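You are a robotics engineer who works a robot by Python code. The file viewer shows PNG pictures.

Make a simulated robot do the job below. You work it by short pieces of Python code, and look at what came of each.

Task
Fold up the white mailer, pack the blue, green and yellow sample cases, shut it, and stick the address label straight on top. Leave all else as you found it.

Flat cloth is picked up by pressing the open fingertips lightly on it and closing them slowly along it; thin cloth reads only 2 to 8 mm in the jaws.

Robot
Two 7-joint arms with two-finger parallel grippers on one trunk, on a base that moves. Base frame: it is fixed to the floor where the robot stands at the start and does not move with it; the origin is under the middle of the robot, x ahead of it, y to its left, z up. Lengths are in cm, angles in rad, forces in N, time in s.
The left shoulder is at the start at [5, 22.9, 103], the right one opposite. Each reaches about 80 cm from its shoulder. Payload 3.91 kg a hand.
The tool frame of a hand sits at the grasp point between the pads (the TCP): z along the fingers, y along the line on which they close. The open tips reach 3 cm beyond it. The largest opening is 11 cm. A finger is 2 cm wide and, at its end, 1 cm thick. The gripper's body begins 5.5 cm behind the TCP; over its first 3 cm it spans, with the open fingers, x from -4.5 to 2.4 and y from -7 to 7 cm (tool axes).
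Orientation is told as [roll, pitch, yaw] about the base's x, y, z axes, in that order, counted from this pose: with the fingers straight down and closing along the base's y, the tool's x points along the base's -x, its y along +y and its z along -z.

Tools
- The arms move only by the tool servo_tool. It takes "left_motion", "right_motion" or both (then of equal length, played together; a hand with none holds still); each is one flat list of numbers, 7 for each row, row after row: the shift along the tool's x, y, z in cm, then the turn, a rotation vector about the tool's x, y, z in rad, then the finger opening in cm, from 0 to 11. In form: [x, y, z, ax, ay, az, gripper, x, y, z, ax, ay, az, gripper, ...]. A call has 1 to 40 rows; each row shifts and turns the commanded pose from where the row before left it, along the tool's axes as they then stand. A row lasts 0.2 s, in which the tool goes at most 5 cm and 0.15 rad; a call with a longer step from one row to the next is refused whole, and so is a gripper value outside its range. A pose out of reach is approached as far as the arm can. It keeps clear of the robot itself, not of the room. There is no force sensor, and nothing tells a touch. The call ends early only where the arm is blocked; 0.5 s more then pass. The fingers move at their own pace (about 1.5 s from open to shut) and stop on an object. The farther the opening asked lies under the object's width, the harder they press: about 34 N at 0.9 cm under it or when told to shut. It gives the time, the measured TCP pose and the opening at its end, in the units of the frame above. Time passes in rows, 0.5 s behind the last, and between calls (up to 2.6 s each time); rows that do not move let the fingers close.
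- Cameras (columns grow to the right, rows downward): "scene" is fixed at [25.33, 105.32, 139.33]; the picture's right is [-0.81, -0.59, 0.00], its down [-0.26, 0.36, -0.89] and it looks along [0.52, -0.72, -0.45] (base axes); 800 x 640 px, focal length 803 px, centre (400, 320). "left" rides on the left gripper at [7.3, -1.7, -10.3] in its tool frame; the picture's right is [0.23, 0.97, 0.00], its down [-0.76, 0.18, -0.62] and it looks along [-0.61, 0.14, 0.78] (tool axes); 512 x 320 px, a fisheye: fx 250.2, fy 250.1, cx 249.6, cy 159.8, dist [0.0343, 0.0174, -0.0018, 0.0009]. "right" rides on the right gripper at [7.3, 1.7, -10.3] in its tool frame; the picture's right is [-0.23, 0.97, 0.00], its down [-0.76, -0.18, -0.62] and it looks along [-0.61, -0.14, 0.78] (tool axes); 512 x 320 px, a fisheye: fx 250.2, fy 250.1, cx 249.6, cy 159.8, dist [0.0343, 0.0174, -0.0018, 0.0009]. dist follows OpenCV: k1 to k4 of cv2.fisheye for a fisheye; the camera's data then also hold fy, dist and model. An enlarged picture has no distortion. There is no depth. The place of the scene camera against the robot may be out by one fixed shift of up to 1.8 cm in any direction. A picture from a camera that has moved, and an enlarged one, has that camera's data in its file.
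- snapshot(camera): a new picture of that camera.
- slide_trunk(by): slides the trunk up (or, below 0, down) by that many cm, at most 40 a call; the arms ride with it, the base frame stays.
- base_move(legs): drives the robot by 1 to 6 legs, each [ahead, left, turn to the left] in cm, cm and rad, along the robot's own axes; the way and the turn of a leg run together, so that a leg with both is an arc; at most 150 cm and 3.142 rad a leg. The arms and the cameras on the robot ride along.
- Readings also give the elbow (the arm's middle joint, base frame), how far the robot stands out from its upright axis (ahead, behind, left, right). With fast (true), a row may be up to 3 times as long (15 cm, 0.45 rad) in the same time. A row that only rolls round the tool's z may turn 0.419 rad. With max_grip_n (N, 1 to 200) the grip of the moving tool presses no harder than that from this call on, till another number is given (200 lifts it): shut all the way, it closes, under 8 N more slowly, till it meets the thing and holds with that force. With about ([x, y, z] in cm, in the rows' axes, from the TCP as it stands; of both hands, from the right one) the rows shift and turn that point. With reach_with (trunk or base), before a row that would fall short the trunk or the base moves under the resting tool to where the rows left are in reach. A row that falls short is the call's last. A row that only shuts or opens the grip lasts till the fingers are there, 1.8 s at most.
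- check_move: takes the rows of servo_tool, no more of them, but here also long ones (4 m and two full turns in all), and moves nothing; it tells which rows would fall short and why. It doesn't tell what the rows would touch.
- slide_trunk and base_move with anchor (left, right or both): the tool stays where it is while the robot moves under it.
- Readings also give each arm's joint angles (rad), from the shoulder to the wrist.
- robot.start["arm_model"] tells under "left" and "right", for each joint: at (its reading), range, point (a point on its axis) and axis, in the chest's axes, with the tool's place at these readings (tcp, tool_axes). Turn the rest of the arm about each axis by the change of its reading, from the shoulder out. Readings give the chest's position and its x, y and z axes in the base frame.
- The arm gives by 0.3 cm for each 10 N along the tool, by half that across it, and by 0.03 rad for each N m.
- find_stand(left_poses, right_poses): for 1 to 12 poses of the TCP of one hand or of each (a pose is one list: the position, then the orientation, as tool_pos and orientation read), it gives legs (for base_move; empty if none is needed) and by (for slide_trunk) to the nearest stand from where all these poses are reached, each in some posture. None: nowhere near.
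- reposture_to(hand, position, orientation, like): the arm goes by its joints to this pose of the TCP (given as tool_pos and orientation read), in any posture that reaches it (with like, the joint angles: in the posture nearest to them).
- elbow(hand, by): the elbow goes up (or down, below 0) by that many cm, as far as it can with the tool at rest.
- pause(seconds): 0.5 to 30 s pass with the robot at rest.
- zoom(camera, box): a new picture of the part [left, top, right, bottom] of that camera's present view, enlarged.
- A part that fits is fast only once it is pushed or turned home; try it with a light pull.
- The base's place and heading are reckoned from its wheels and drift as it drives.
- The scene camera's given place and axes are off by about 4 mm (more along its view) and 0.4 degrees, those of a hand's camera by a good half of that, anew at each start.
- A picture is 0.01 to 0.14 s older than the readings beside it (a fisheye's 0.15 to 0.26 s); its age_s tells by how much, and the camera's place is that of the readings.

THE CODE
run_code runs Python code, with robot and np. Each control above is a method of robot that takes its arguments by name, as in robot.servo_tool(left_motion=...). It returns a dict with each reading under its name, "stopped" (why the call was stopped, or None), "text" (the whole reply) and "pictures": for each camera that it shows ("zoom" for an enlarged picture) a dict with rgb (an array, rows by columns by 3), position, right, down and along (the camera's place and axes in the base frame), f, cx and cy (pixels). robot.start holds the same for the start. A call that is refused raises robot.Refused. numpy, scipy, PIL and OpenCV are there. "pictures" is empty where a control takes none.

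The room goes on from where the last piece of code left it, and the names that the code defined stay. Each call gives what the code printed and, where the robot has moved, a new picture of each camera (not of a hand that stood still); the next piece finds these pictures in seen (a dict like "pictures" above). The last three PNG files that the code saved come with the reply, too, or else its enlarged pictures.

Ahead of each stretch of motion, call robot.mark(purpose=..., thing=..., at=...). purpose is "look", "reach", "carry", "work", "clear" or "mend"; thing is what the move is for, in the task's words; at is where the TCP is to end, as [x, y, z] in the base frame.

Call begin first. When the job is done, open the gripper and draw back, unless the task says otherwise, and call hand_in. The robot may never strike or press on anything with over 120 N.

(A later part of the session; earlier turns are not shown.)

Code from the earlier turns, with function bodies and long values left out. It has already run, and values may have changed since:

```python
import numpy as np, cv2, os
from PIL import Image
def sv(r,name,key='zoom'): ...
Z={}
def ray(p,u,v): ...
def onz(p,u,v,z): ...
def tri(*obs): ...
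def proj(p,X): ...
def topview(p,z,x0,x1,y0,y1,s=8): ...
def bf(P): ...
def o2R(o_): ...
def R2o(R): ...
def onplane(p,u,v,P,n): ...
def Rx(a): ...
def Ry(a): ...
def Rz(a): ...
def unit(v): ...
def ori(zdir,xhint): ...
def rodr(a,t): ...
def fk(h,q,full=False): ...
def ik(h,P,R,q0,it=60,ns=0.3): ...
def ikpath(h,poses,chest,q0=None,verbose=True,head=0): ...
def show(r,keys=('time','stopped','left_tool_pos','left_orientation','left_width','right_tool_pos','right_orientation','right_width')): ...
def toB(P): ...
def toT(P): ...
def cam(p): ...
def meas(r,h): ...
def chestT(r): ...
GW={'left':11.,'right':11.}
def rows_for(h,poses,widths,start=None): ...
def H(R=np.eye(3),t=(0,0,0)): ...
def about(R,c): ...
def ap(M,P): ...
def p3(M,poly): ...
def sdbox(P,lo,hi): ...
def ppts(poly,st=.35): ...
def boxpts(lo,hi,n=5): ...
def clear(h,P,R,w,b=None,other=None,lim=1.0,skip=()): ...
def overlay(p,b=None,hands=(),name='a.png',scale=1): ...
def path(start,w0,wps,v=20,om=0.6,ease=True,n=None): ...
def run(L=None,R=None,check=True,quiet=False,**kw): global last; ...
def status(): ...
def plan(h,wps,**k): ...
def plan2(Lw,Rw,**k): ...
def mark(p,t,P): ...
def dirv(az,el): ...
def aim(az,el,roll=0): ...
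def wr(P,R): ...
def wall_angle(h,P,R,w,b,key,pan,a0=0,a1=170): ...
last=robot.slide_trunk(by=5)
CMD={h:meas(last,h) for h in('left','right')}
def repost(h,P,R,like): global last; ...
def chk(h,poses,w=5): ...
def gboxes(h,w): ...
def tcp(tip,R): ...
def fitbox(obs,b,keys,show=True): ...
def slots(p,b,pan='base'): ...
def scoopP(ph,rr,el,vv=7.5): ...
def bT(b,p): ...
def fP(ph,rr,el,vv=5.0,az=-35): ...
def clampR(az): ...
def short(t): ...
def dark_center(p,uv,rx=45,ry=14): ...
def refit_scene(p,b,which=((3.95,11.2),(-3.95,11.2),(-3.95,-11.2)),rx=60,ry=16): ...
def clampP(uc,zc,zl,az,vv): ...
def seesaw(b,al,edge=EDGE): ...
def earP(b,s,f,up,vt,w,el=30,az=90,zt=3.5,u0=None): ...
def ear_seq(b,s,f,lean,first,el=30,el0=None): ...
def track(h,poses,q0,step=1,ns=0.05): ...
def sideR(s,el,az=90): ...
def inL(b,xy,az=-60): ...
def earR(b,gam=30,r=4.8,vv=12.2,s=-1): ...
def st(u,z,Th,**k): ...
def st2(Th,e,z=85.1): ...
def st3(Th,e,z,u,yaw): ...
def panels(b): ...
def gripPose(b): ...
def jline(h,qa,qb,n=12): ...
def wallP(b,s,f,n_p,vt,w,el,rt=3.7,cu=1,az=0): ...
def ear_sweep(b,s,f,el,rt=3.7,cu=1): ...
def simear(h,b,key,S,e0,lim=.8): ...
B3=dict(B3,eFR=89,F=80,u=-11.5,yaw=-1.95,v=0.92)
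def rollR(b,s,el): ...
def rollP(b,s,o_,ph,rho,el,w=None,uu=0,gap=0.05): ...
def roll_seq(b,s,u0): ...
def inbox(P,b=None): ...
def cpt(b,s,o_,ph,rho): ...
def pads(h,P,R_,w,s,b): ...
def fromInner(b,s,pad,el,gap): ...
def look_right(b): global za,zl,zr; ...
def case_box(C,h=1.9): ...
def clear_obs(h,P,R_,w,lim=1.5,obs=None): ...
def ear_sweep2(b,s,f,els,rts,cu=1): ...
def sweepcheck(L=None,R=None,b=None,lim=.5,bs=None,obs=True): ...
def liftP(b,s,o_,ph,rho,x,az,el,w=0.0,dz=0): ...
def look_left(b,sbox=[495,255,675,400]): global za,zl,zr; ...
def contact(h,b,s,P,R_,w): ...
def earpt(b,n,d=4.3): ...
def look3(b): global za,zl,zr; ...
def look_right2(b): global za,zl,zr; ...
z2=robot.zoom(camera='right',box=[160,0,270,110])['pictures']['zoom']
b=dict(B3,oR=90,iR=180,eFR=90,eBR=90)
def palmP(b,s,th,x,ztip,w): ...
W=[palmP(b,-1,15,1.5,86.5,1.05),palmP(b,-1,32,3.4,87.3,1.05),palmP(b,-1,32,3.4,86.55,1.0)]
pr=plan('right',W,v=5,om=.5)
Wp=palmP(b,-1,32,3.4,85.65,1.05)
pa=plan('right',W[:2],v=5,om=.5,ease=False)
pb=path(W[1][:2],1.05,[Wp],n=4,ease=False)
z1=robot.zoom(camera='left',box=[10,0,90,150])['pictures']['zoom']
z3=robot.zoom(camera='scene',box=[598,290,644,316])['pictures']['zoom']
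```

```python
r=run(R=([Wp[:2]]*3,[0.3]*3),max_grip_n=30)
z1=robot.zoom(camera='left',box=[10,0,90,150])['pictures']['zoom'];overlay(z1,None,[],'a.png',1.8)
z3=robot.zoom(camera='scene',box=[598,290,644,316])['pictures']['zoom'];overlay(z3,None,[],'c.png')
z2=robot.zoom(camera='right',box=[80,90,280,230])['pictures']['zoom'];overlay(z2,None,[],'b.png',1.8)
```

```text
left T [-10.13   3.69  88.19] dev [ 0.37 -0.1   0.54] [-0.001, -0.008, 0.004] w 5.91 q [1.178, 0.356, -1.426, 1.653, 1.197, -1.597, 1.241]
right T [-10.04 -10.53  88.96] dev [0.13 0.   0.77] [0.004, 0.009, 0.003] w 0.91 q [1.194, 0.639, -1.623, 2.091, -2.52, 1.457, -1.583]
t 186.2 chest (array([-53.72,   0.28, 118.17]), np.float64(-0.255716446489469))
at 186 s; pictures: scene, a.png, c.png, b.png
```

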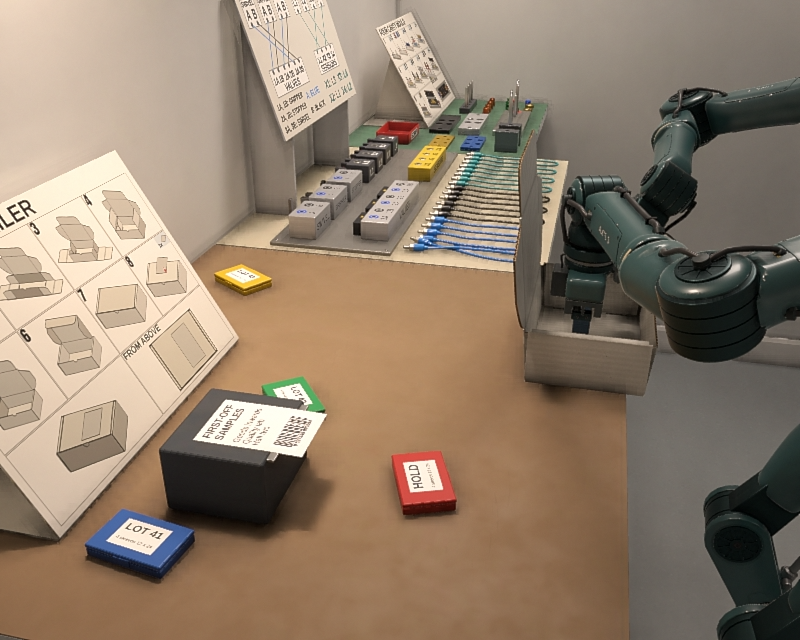

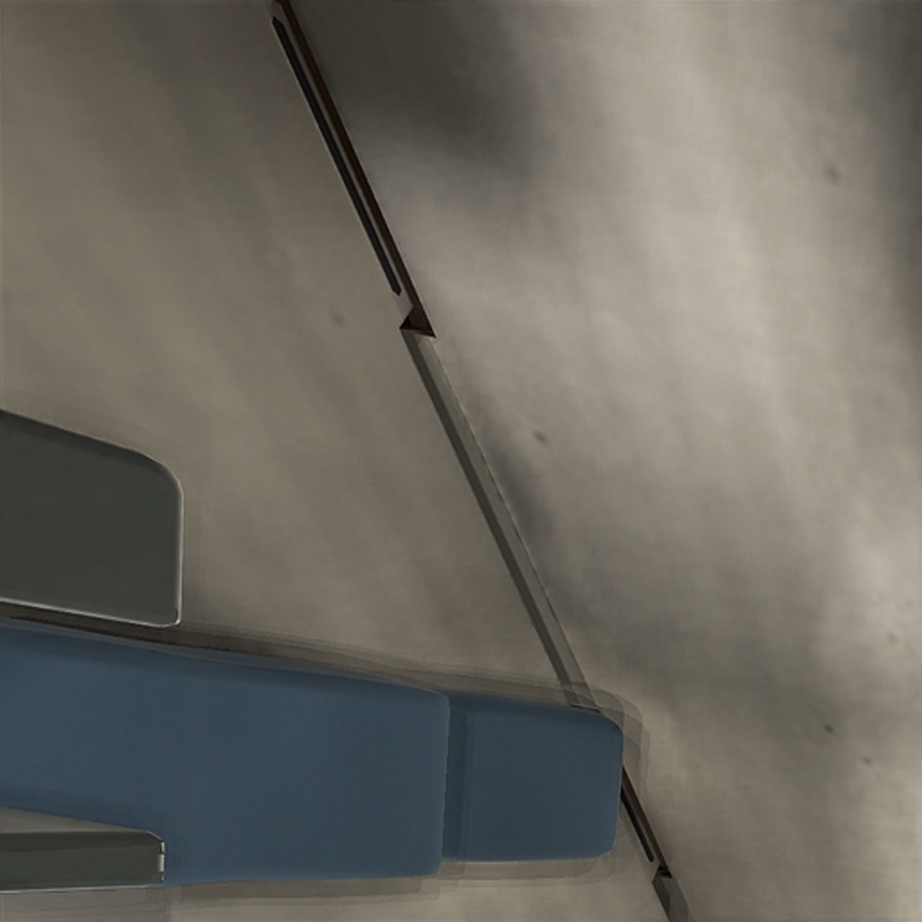

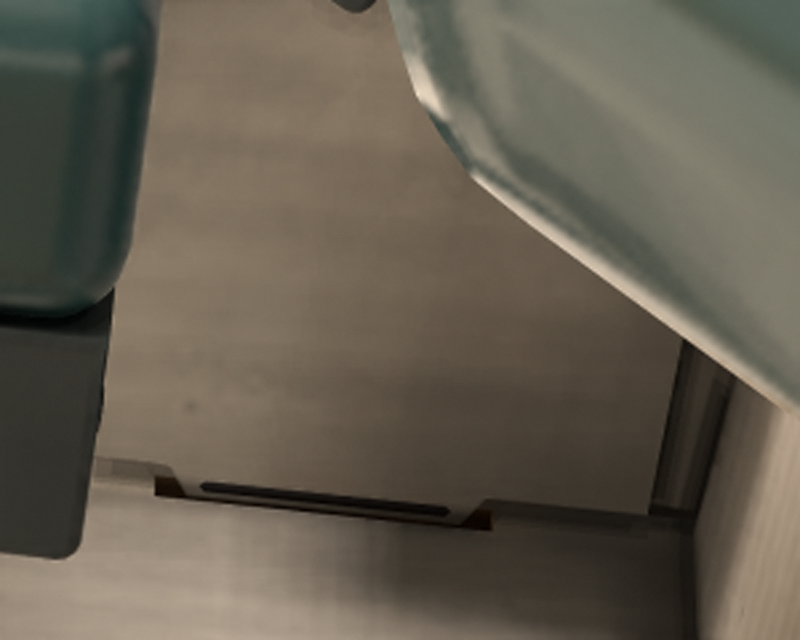

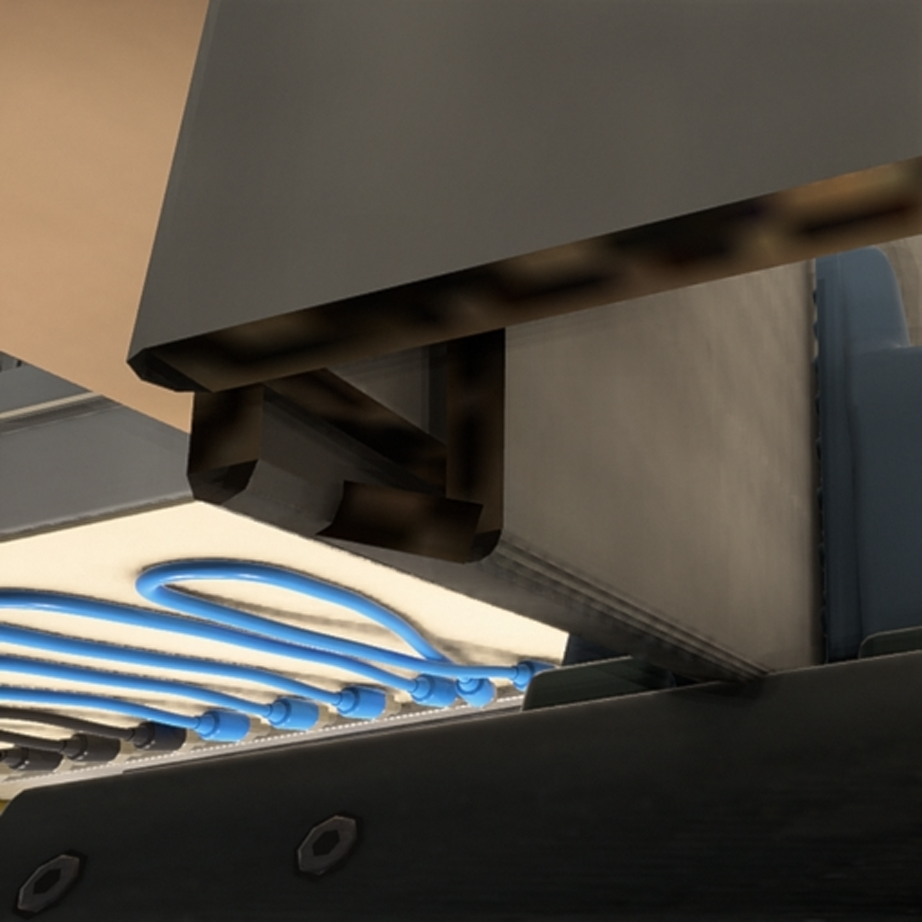

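```python
Wp2=palmP(b,-1,32,3.4,84.8,0.0)
mark('work','mailer right side wall',Wp2[0])
pr=plan('right',[Wp2],n=4,ease=False)
r=run(R=(pr[0]+[pr[0][-1]],[0]*5),max_grip_n=14)
def tabsR():
    global z1,z2,z3
    z1=robot.zoom(camera='left',box=[10,0,90,150])['pictures']['zoom'];overlay(z1,None,[],'a.png',1.8)
    z3=robot.zoom(camera='scene',box=[598,290,644,316])['pictures']['zoom'];overlay(z3,None,[],'c.png')
    z2=robot.zoom(camera='right',box=[80,90,280,230])['pictures']['zoom'];overlay(z2,None,[],'b.png',1.8)
tabsR()
```

```text
left T [-10.15   3.69  88.19] dev [ 0.35 -0.09  0.54] [-0.002, -0.013, 0.005] w 5.91 q [1.176, 0.356, -1.428, 1.651, 1.196, -1.595, 1.239]
right T [-10.04 -10.52  88.96] dev [0.14 0.01 1.62] [0.003, 0.009, 0.006] w 0.91 q [1.194, 0.639, -1.623, 2.086, -2.52, 1.454, -1.587]
t 187.3 chest (array([-53.98,   0.19, 118.11]), np.float64(-0.255716446489469))
at 187 s; pictures: scene, a.png, c.png, b.png
```

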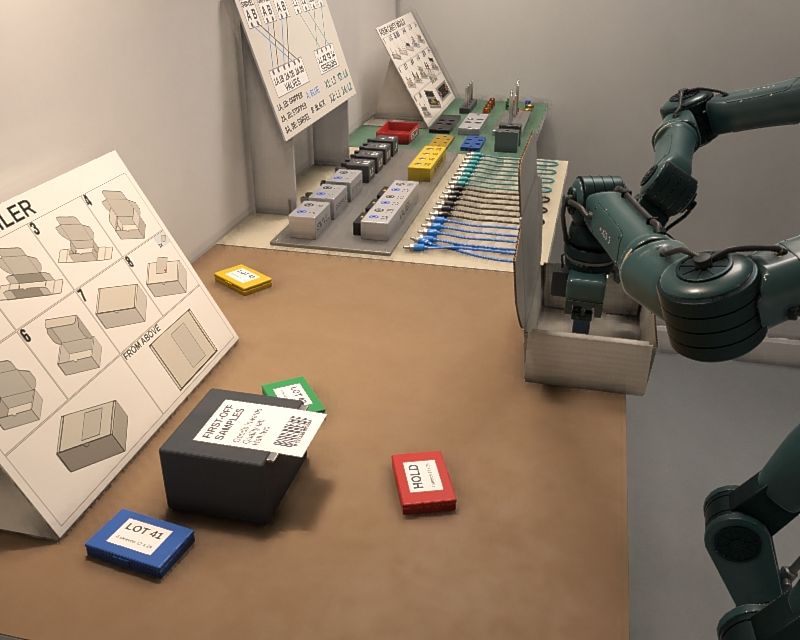

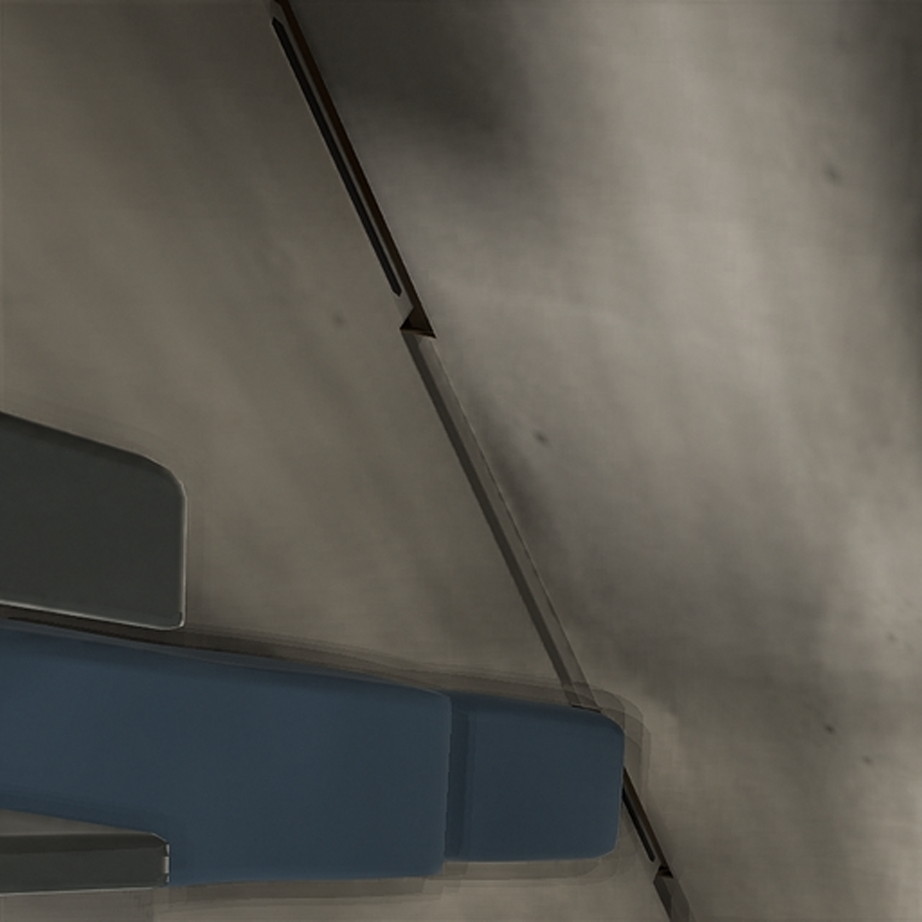

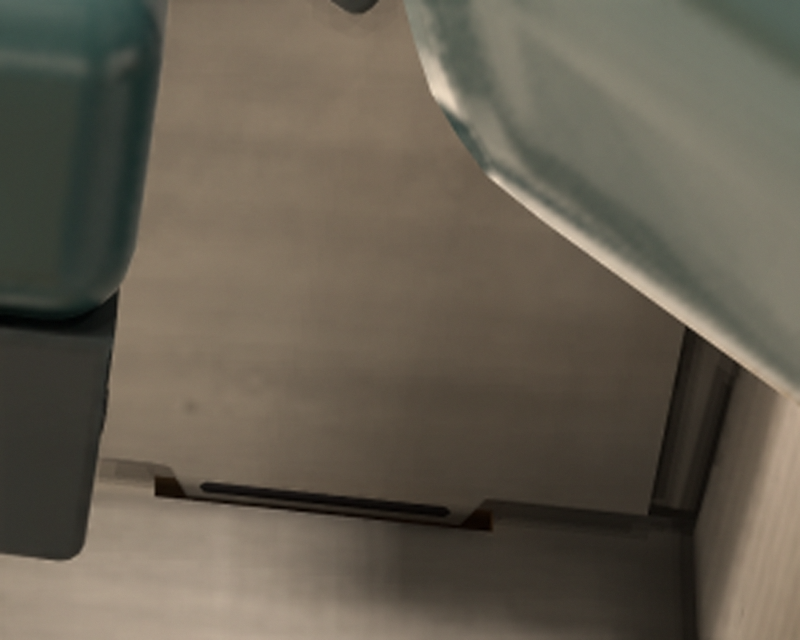

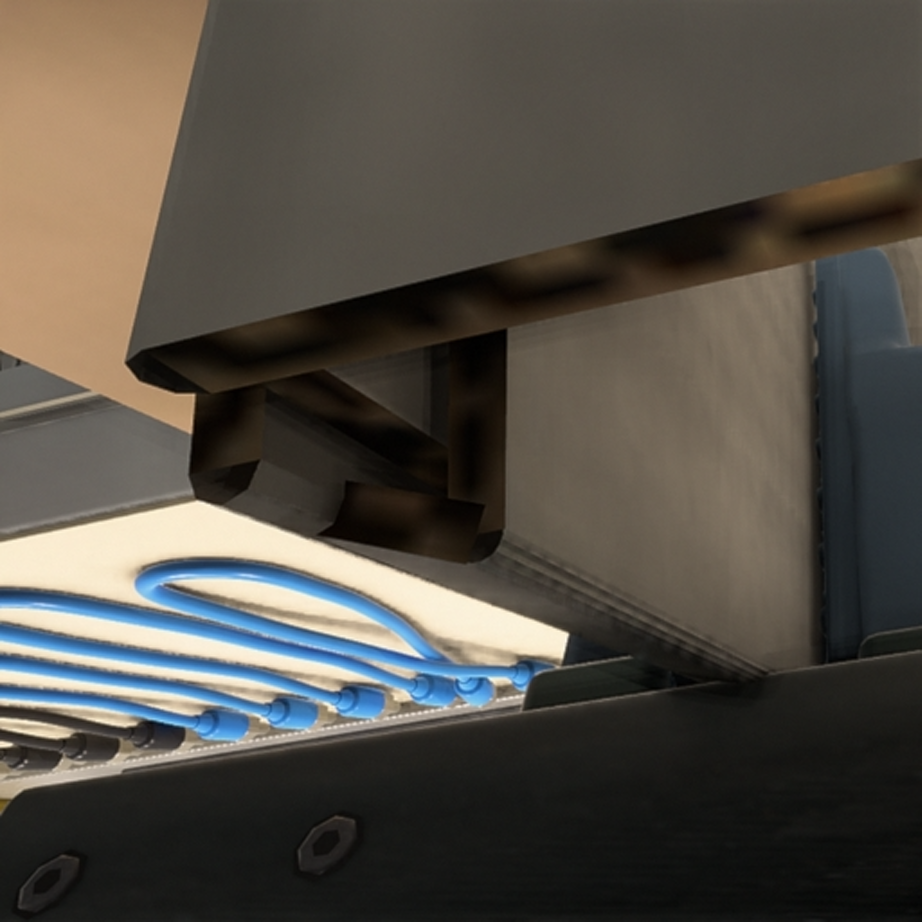

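```python
def onx(c,u,v,x,b):
    o_,d=ray(c,u,v);o2=inbox(o_,b);d2=Rz(-b['yaw'])@d;return o2+d2*(x-o2[0])/d2[0]
za=robot.zoom(camera='scene',box=[495,225,695,405])['pictures']['zoom']
c2=cam(z2);k=1.8
bq=dict(b,u=-11.3,yaw=-0.6)
print('cam',inbox(c2['position'],bq))
for nm,(u,v),x in [('strip a',(345,482),-7.2),('strip b',(483,503),-7.2),('strip c',(470,560),-7.2),('strip d',(335,535),-7.2),('inner in',(505,330),-7.2),('inner in top',(503,528),-7.2),('inner out',(447,345),-7.2),('outer out',(192,395),-7.6),('outer in',(264,392),-7.6),('outer top',(215,500),-7.6),('front top L',(145,350),-8.2),('front top R',(920,160),-8.2)]:
    print(nm,np.round(onx(c2,u/k,v/k,x,bq),2))
def profile(z,b,x,n=61,lo=-0.5,hi=0.9):
    c=cam(z);t=np.linspace(lo,hi,n);out=0
    for dx in(-.5,-.25,0,.25,.5):
        Q=np.array([bT(b,[x+dx,-10.8,85.3+h]) for h in t]);uv=proj(c,Q).astype(np.float32)
        out=out+cv2.remap(z['rgb'].astype(np.float32),uv[:,:1].copy(),uv[:,1:].copy(),cv2.INTER_LINEAR)[:,0].mean(1)/5
    return t,out
zs=robot.zoom(camera='scene',box=[603,300,625,317.6])['pictures']['zoom'];overlay(zs,None,[],'c.png')
zl=robot.zoom(camera='left',box=[15,0,75,60])['pictures']['zoom'];overlay(zl,None,[],'a.png',1.8)
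overlay(za,bq,[],'b.png')
```

```text
cam [-10.14  -9.41   8.89]
strip a [ -7.2  -11.55   7.53]
strip b [ -7.2  -11.02   7.71]
strip c [ -7.2  -11.07   7.9 ]
strip d [ -7.2  -11.58   7.72]
inner in [ -7.2  -10.92   7.06]
inner in top [ -7.2  -10.94   7.81]
inner out [ -7.2  -11.15   7.07]
outer out [ -7.6  -11.84   7.29]
outer in [ -7.6  -11.57   7.34]
outer top [ -7.6  -11.72   7.69]
front top L [ -8.2  -11.43   7.51]
front top R [-8.2  -9.37  7.49]
at 187 s; pictures: c.png, a.png, b.png
```

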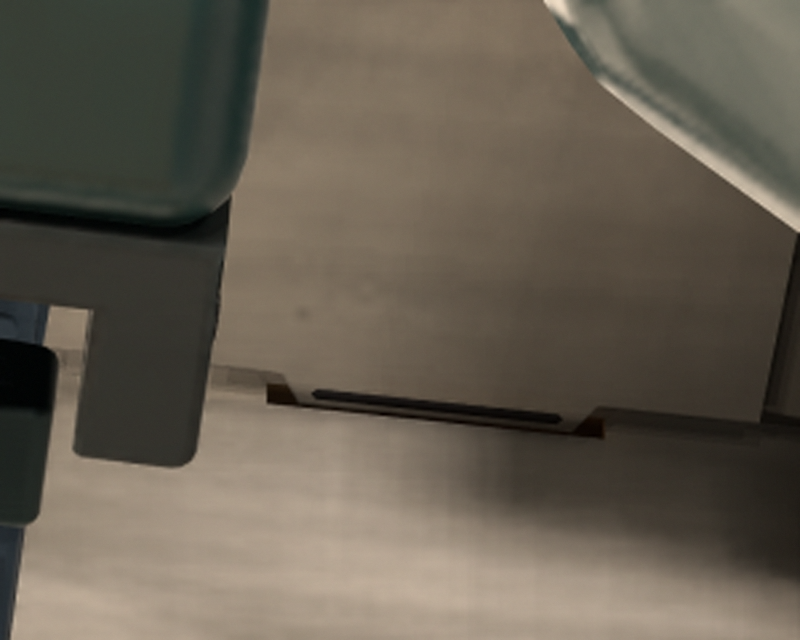

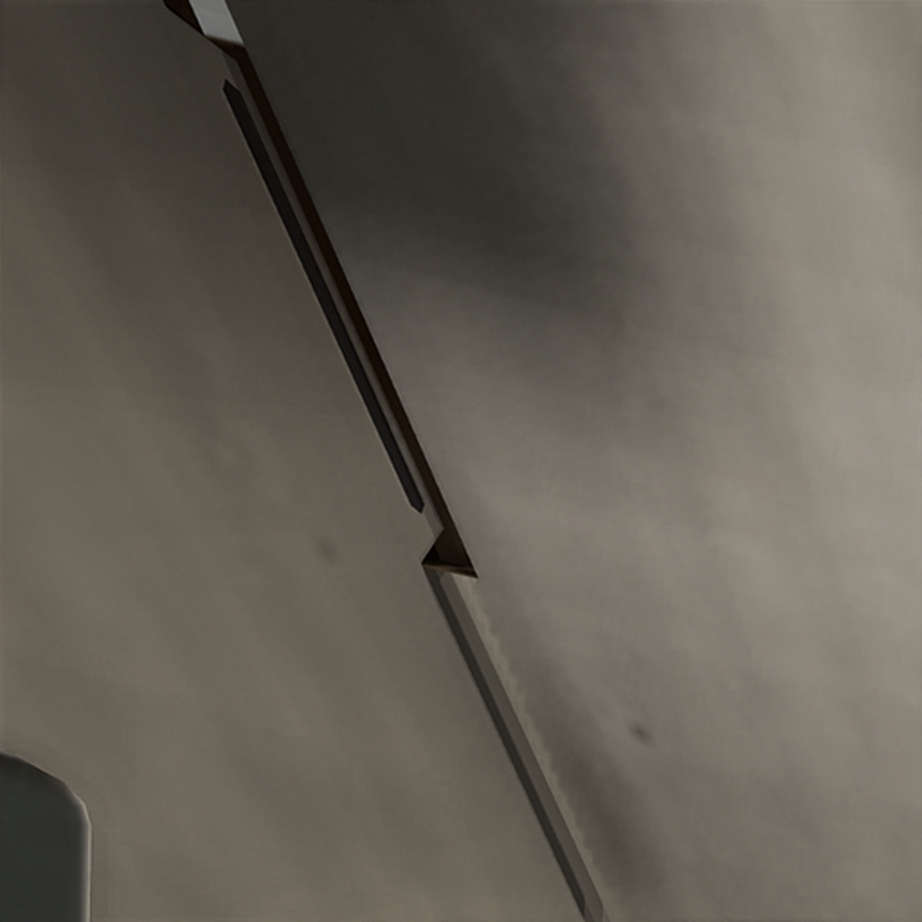

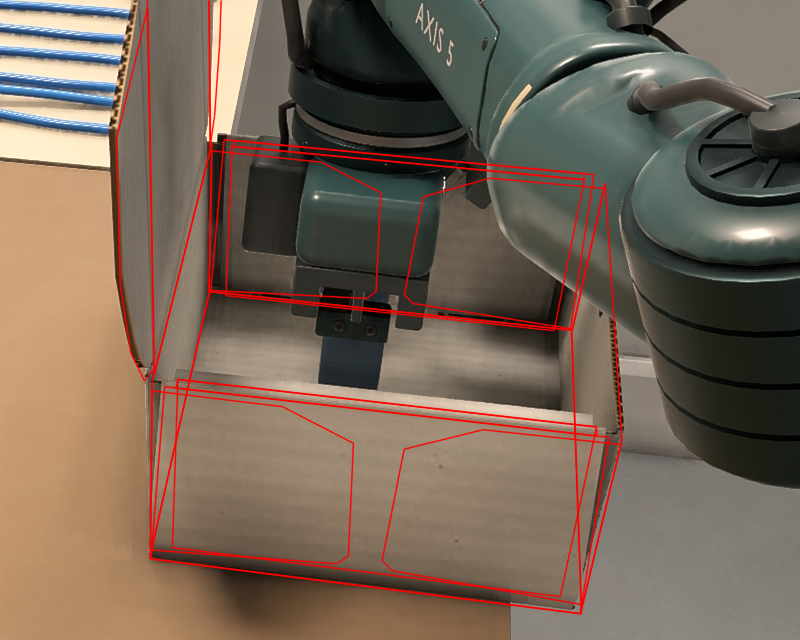

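```python
Wp3=palmP(b,-1,32,3.4,86.55,0.0)
mark('work','mailer right side wall',Wp3[0])
pr=plan('right',[Wp3],n=3,ease=False)
r=run(R=(pr[0]+[pr[0][-1]],[0,0,1.0,1.0]),max_grip_n=200)
def tabsR():
    global zs,zl
    zs=robot.zoom(camera='scene',box=[603,300,625,317.6])['pictures']['zoom'];Image.fromarray(cv2.resize(zs['rgb'][300:500,200:680],None,fx=2.5,fy=2.5,interpolation=cv2.INTER_CUBIC)).save('c.png')
    zl=robot.zoom(camera='left',box=[15,0,75,60])['pictures']['zoom'];Image.fromarray(cv2.resize(zl['rgb'][130:380,130:380],None,fx=3.6,fy=3.6,interpolation=cv2.INTER_CUBIC)).save('a.png')
tabsR()
```

```text
left T [-10.14   3.69  88.19] dev [ 0.36 -0.09  0.54] [0.001, -0.006, 0.003] w 5.91 q [1.178, 0.356, -1.426, 1.655, 1.199, -1.599, 1.241]
right T [-10.   -10.48  89.19] dev [0.17 0.05 0.1 ] [0.002, 0.008, 0.004] w 0.99 q [1.199, 0.639, -1.623, 2.096, -2.519, 1.466, -1.58]
t 188.5 chest (array([-53.66,   0.18, 118.12]), np.float64(-0.255716446489469))
at 189 s; pictures: scene, c.png, a.png
```

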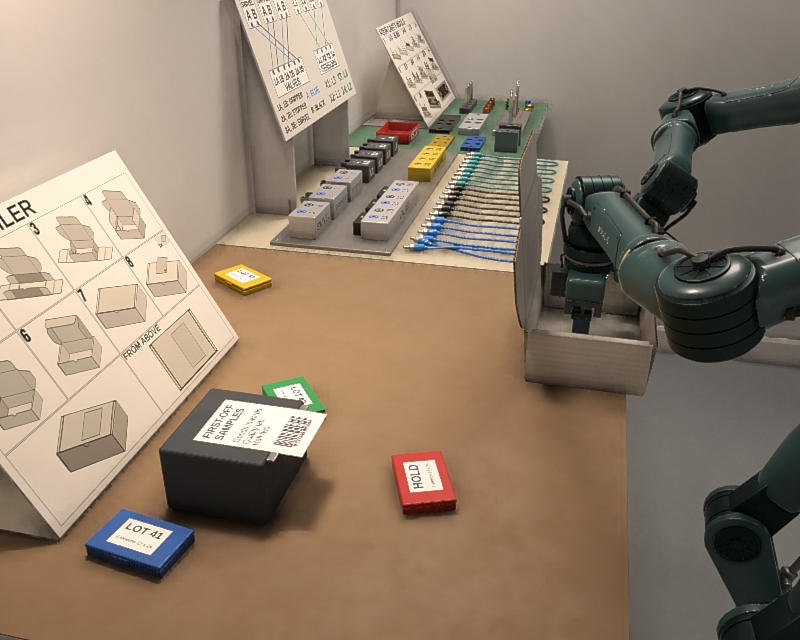

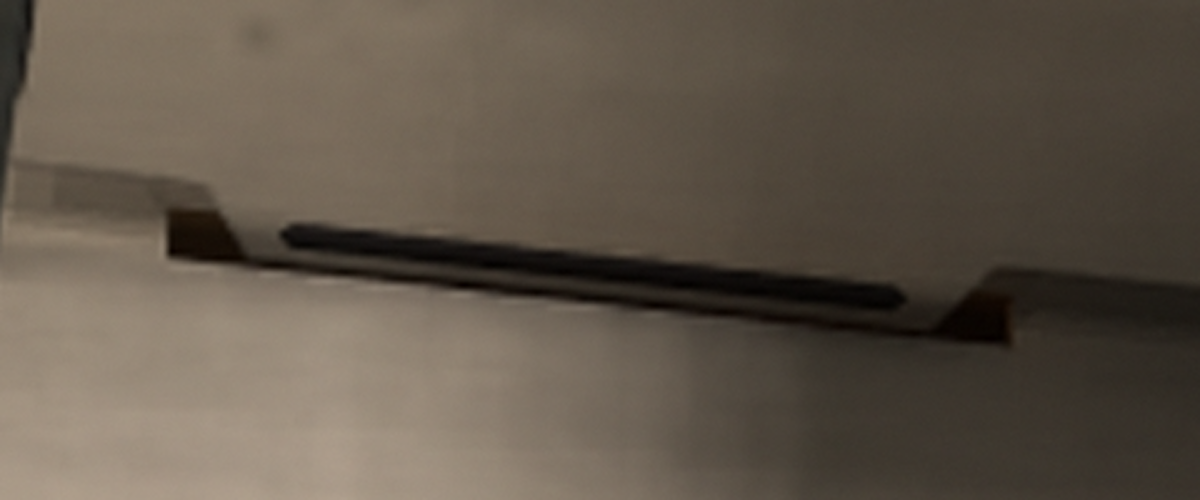

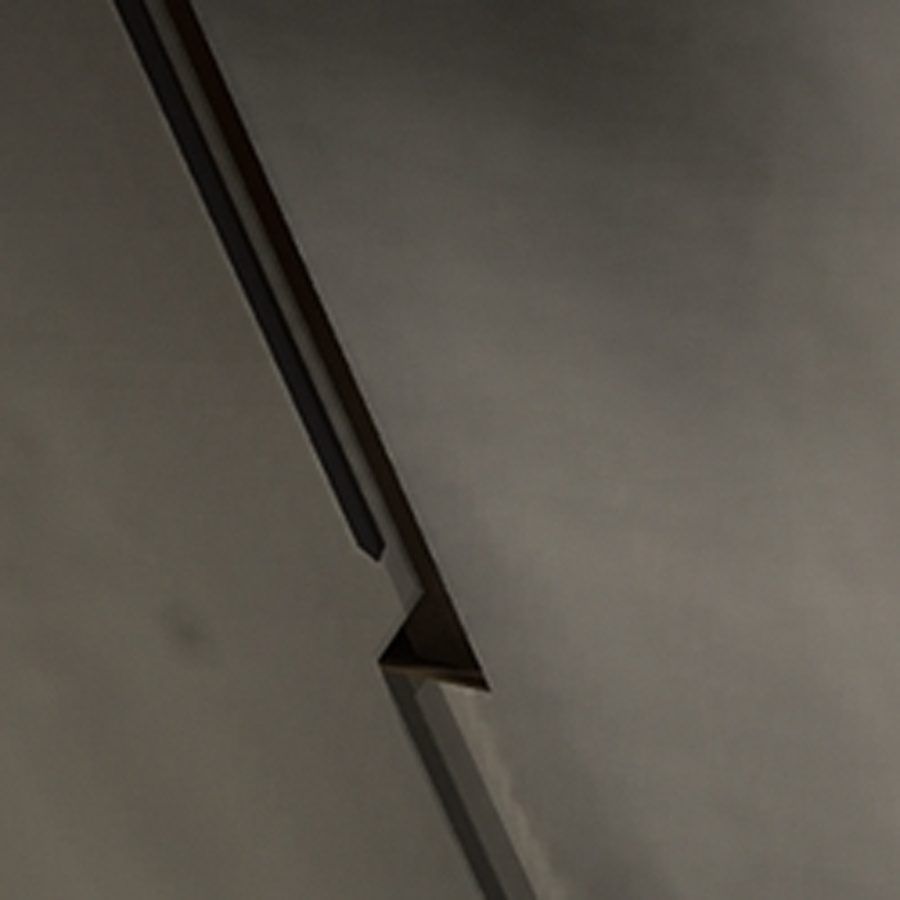

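```python
Wp4=palmP(b,-1,32,3.4,85.1,1.0)
mark('work','mailer right side wall',Wp4[0])
pr=plan('right',[Wp4],n=4,ease=False)
r=run(R=pr)
tabsR()
```

```text
left T [-10.15   3.69  88.19] dev [ 0.35 -0.09  0.54] [0.001, -0.011, 0.007] w 5.91 q [1.176, 0.356, -1.428, 1.651, 1.197, -1.597, 1.239]
right T [-10.04 -10.53  88.75] dev [0.13 0.   1.11] [0.005, 0.011, 0.001] w 1.1 q [1.19, 0.634, -1.627, 2.084, -2.525, 1.456, -1.58]
t 189.6 chest (array([-53.82,   0.21, 118.18]), np.float64(-0.255716446489469))
at 190 s; pictures: scene, right, c.png, a.png
```

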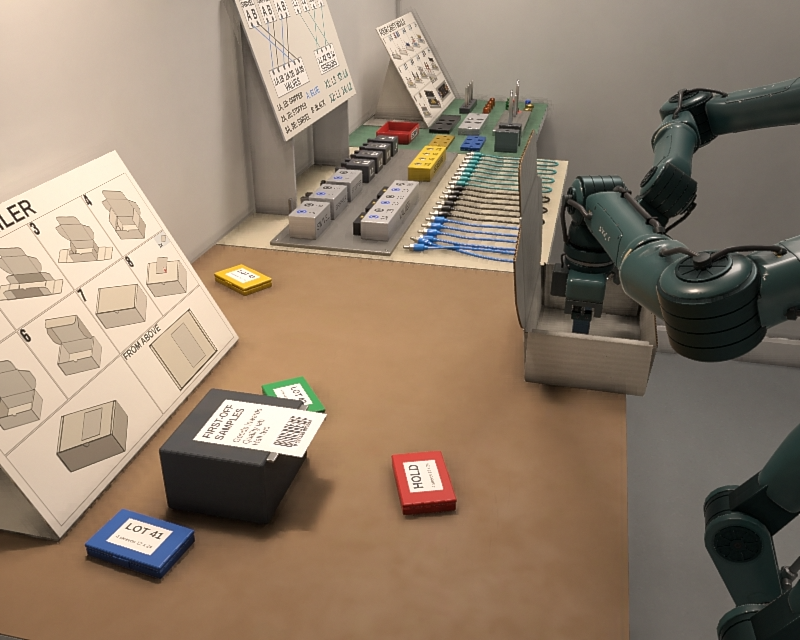

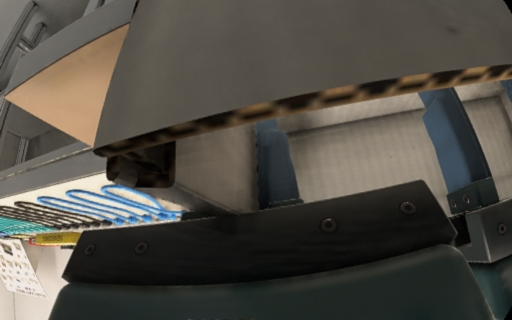

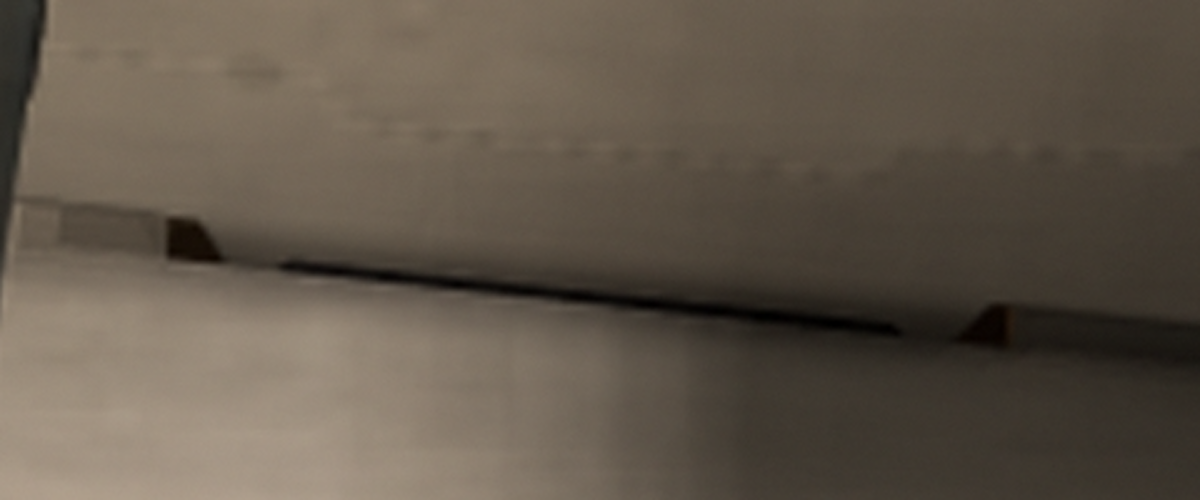

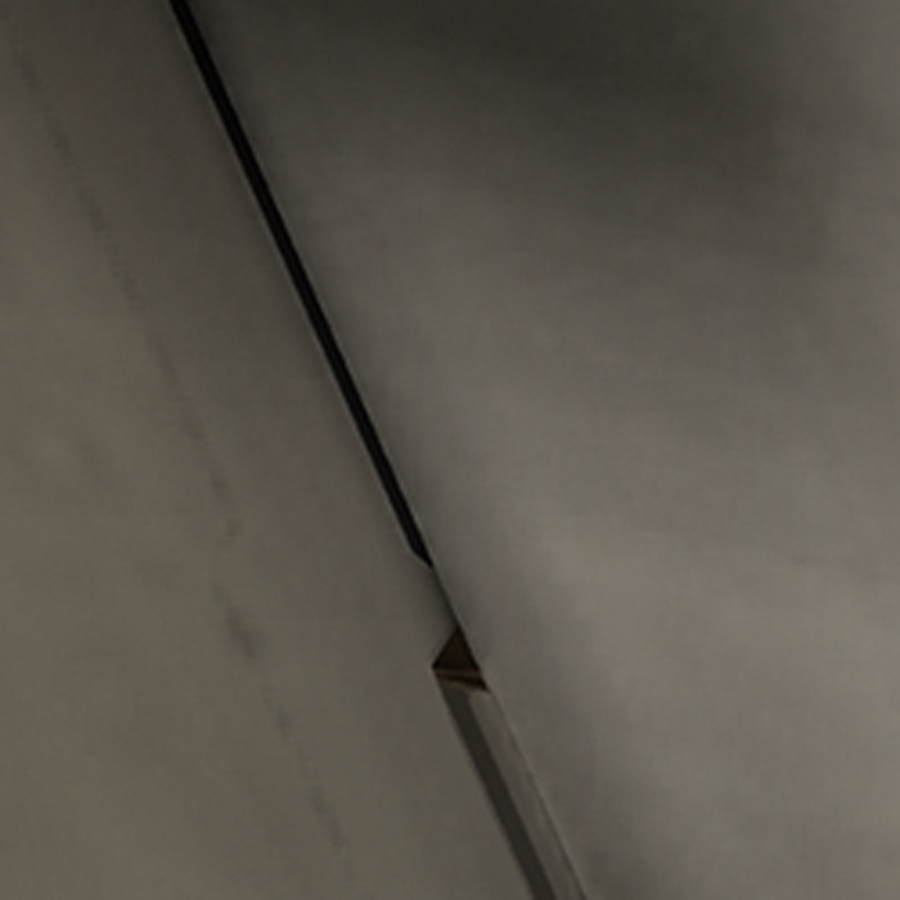

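```python
Z['blue']=robot.zoom(camera='scene',box=[75,495,205,599])['pictures']['zoom'];overlay(Z['blue'],None,[],'a.png')
Z['y']=robot.zoom(camera='scene',box=[205,250,285,314])['pictures']['zoom'];overlay(Z['y'],None,[],'b.png')
Z['g']=robot.zoom(camera='scene',box=[235,360,355,456])['pictures']['zoom'];overlay(Z['g'],None,[],'c.png')
print(last['stands out'],last['robot x, y, heading'],toT([*last['robot x, y, heading'][:2],0]),robot.start['stands out'])
```

```text
[47.9, 29.5, 37.8, 45.5] [21.64, -7.45, 0.383] [-53.65   0.2    0.  ] [39.4, 29.5, 55.0, 29.5]
at 190 s; pictures: a.png, b.png, c.png
```

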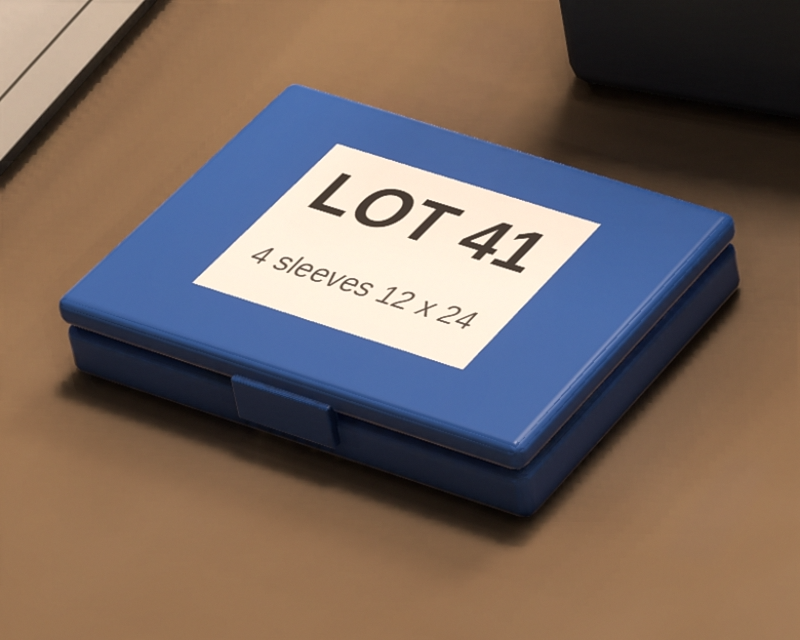

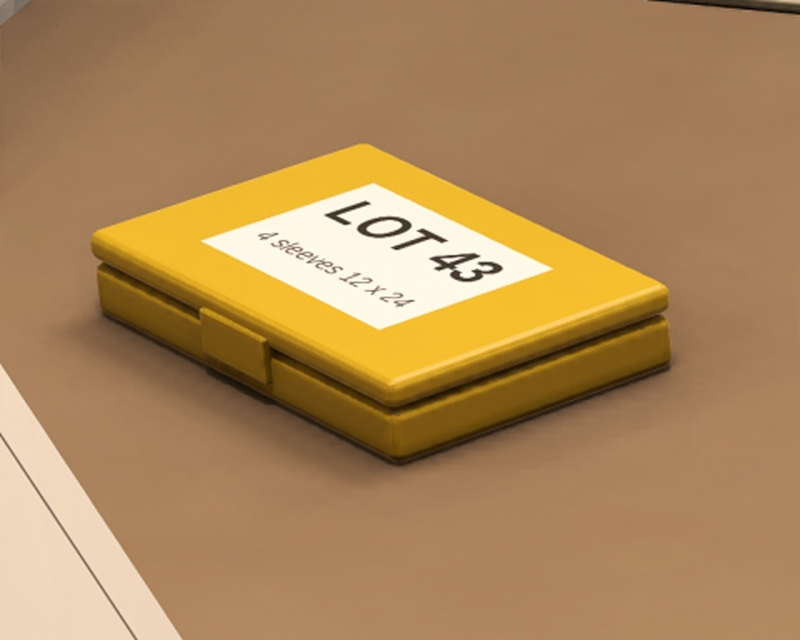

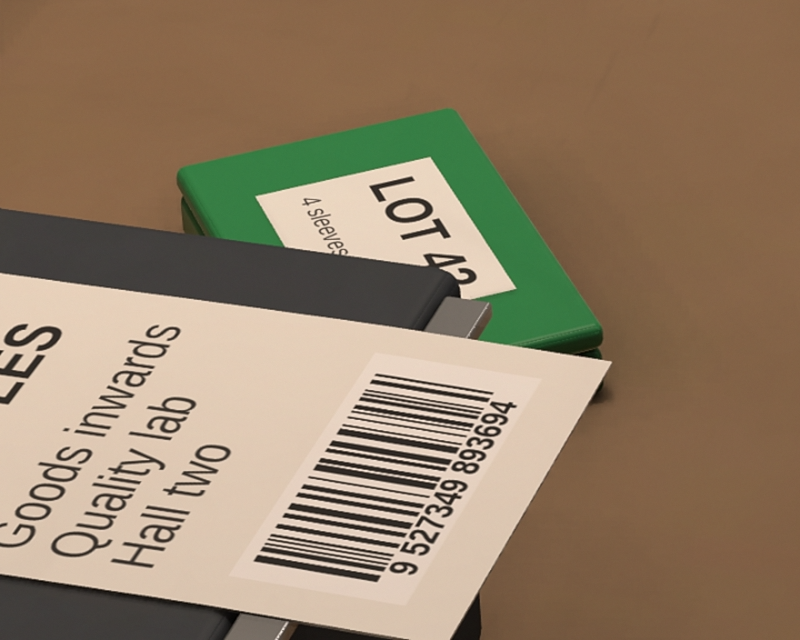

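```python
def rect(z,pts,zz):
    c=cam(z);P=np.array([onz(c,u,v,zz)[:2] for u,v in pts]);e1=(P[1]-P[0]+P[2]-P[3])/2;e2=(P[3]-P[0]+P[2]-P[1])/2
    return P.mean(0),np.linalg.norm(e1),np.linalg.norm(e2),np.degrees(np.arctan2(e1[1],e1[0])),np.degrees(np.arctan2(e2[1],e2[0]))
print('blue label',rect(Z['blue'],[(336,144),(602,224),(464,369),(191,283)],86.8))
print('blue top',rect(Z['blue'],[(290,82),(740,215),(520,455),(53,303)],86.7))
cb=cam(Z['blue']);bt=onz(cb,527,519,85.0);print('blue bottom corner',bt,[onz(cb,520,452,z) for z in(86.6,86.8,87)])
print('yellow label',rect(Z['y'],[(372,183),(553,268),(380,330),(201,241)],86.8))
print('yellow top',rect(Z['y'],[(362,141),(675,290),(394,391),(85,240)],86.7))
cy=cam(Z['y']);print('yellow bottom',onz(cy,399,463,85.0),[onz(cy,394,390,z) for z in(86.6,86.8,87)])
cg=cam(Z['g']);Pg=np.array([onz(cg,u,v,86.8)[:2] for u,v in[(255,195),(431,157),(516,289)]]);print('green label',Pg,(Pg[0]+Pg[2])/2,np.linalg.norm(Pg[1]-Pg[0]),np.linalg.norm(Pg[2]-Pg[1]),np.degrees(np.arctan2(*(Pg[1]-Pg[0])[::-1])),np.degrees(np.arctan2(*(Pg[2]-Pg[1])[::-1])))
Z['d']=robot.zoom(camera='scene',box=[145,370,345,530])['pictures']['zoom'];overlay(Z['d'],None,[],'a.png',1.3)
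Z['ld']=robot.zoom(camera='scene',box=[395,200,535,312])['pictures']['zoom'];overlay(Z['ld'],None,[],'b.png',1.3)
Image.fromarray(Z['e']['rgb']).save('c.png')
```

```text
blue label (array([28.94, 52.25]), np.float64(5.053853467091471), np.float64(3.4217528884465835), np.float64(172.13226928909245), np.float64(81.98401638594433))
blue top (array([28.92, 52.26]), np.float64(8.609188155508368), np.float64(5.539168297984653), np.float64(172.03293402919115), np.float64(82.01574430869306))
blue bottom corner [25.39 55.23 85.  ] [array([25.14, 55.46, 86.6 ]), array([25.01, 55.65, 86.8 ]), array([24.88, 55.83, 87.  ])]
yellow label (array([44.68, -7.77]), np.float64(5.057991801869448), np.float64(3.4335316500850324), np.float64(148.74966993952833), np.float64(59.54283959522065))
yellow top (array([44.61, -7.67]), np.float64(8.709492096256145), np.float64(5.627179360884373), np.float64(148.8368395588217), np.float64(60.41271764283739))
yellow bottom [42.76 -3.89 85.  ] [array([42.42, -3.26, 86.6 ]), array([42.22, -2.86, 86.8 ]), array([42.03, -2.45, 87.  ])]
green label [[26.53 24.34]
 [23.8  22.27]
 [20.71 26.26]] [23.62 25.3 ] 3.4219578420319694 5.048005067826466 -142.7660985923431 127.74458009149767
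at 190 s; pictures: a.png, b.png, c.png
```

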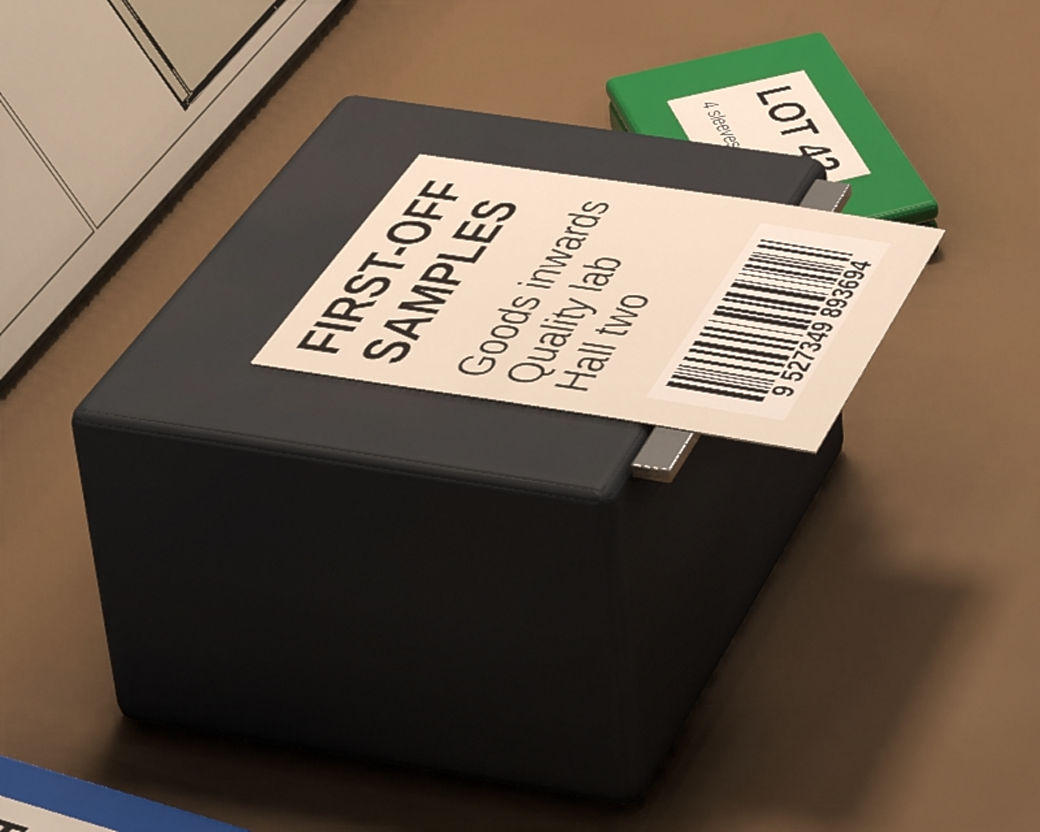

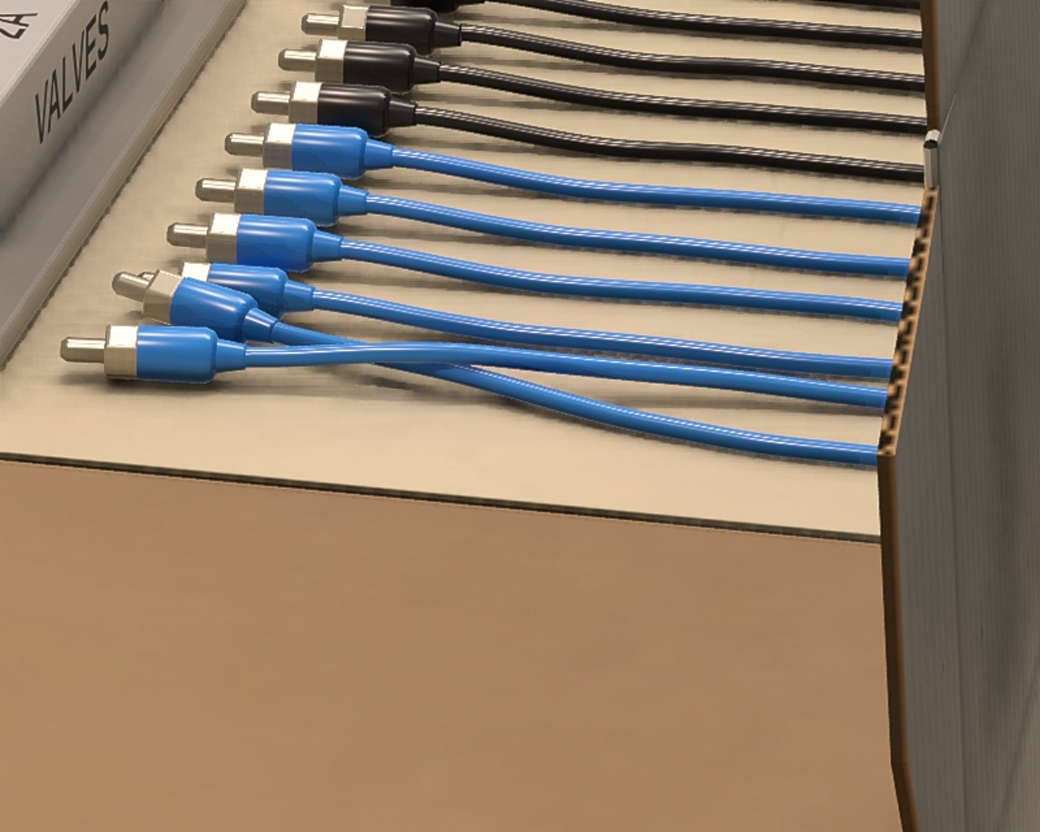

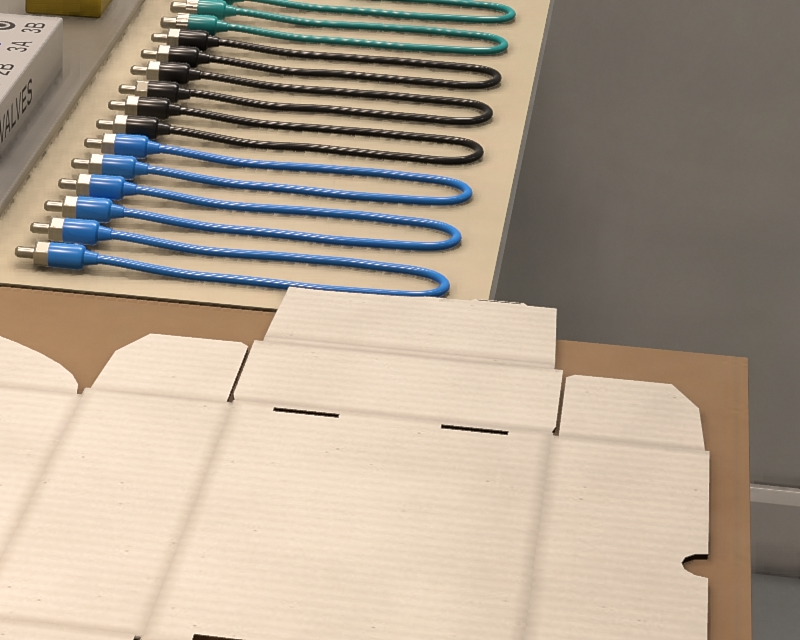

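```python
B3.update(u=-11.3,yaw=-0.6,oR=90,iR=180,eFR=90,eBR=90);b=dict(B3)
CASE={'blue':(np.array([29.1,52.0]),172.0),'green':(np.array([23.8,25.0]),127.7),'yellow':(np.array([44.9,-8.15]),149.0)}
qL=np.array(last['left_joint angles'])
for xh in([0,-1,0],[0,1,0]):
    Rb=ori([0,0,-1],xh)
    Lw=[(bT(b,[0.5,3.5,97]),CMD['left'][1],7),(np.array([-13,18,104]),ori([0,0,-1],np.array(xh)+[-1,0,0]),9),(np.array([-14,32,106]),Rb,10.5)]
    pl=plan('left',Lw);print(xh);track('left',pl[0],qL,6)
```

```text
[0, -1, 0]
0 [ 1.21  0.36 -1.43  1.68  1.23 -1.61  1.25] 0.00 0.00 [ 32.87  31.99 -10.3 ]
6 [ 1.5   0.58 -1.4   1.89  1.56 -1.72  1.7 ] 0.00 0.00 [32.03 38.15 -1.49]
12 [ 1.67  1.   -1.48  2.03  1.7  -1.7   2.14] 0.00 0.00 [23.32 47.91  1.98]
17 [ 1.76  1.23 -1.55  2.    1.71 -1.72  2.36] 0.00 0.00 [17.15 51.4   2.32]
[0, 1, 0]
0 [ 1.21  0.36 -1.43  1.67  1.23 -1.61  1.25] 0.00 0.00 [ 32.86  31.99 -10.32]
6 [ 1.52  0.59 -1.42  1.89  1.57 -1.7   0.87] 0.00 0.00 [31.88 38.45 -1.03]
12 [ 1.66  1.01 -1.47  2.03  1.7  -1.71 -0.08] 0.00 0.00 [23.01 48.15  1.88]
17 [ 1.73  1.23 -1.52  2.    1.7  -1.73 -0.78] 0.00 0.00 [17.21 51.4   2.04]
at 190 s; pictures: none, as the robot has not moved
```

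```python
Rb=ori([0,0,-1],dirv(82,0))
Lw=[(bT(b,[0.6,3.5,96.5]),CMD['left'][1],7),(np.array([-13,18,102]),ori([0,0,-1],[-1,1,0]),9),(np.array([-13,33,103]),Rb,10.5)]
pl=plan('left',Lw,v=22,om=0.7)
pr=plan('right',[palmP(b,-1,32,3.4,86.7,1.0)],n=3,ease=False)
sweepcheck(pl,pr,b,lim=0.5) if False else sweepcheck(pl,None,b,lim=0.8)
mark('reach','blue sample case',Lw[-1][0])
run(L=pl,R=pr)
p=robot.snapshot(camera='left')['pictures']['left'];Z['Lsnap']=p
Image.fromarray(cv2.resize(p['rgb'],None,fx=2.4,fy=2.4,interpolation=cv2.INTER_CUBIC)).save('b.png')
zs=robot.zoom(camera='scene',box=[495,225,695,405])['pictures']['zoom'];overlay(zs,b,[],'c.png')
```

```text
left T [-12.93  32.93 102.9 ] dev [ 0.07 -0.07 -0.1 ] [0.0, 0.001, 0.003] w 10.48 q [1.379, 1.22, -1.21, 1.967, 1.58, -1.761, -0.965]
right T [ -9.59 -10.43  89.24] dev [ 0.01  0.07 -0.  ] [0.0, 0.003, -0.003] w 1.04 q [1.211, 0.641, -1.621, 2.089, -2.513, 1.454, -1.602]
t 193.9 chest (array([-53.73,   0.25, 118.05]), np.float64(-0.255716446489469))
at 194 s; pictures: scene, right, left, b.png, c.png
```

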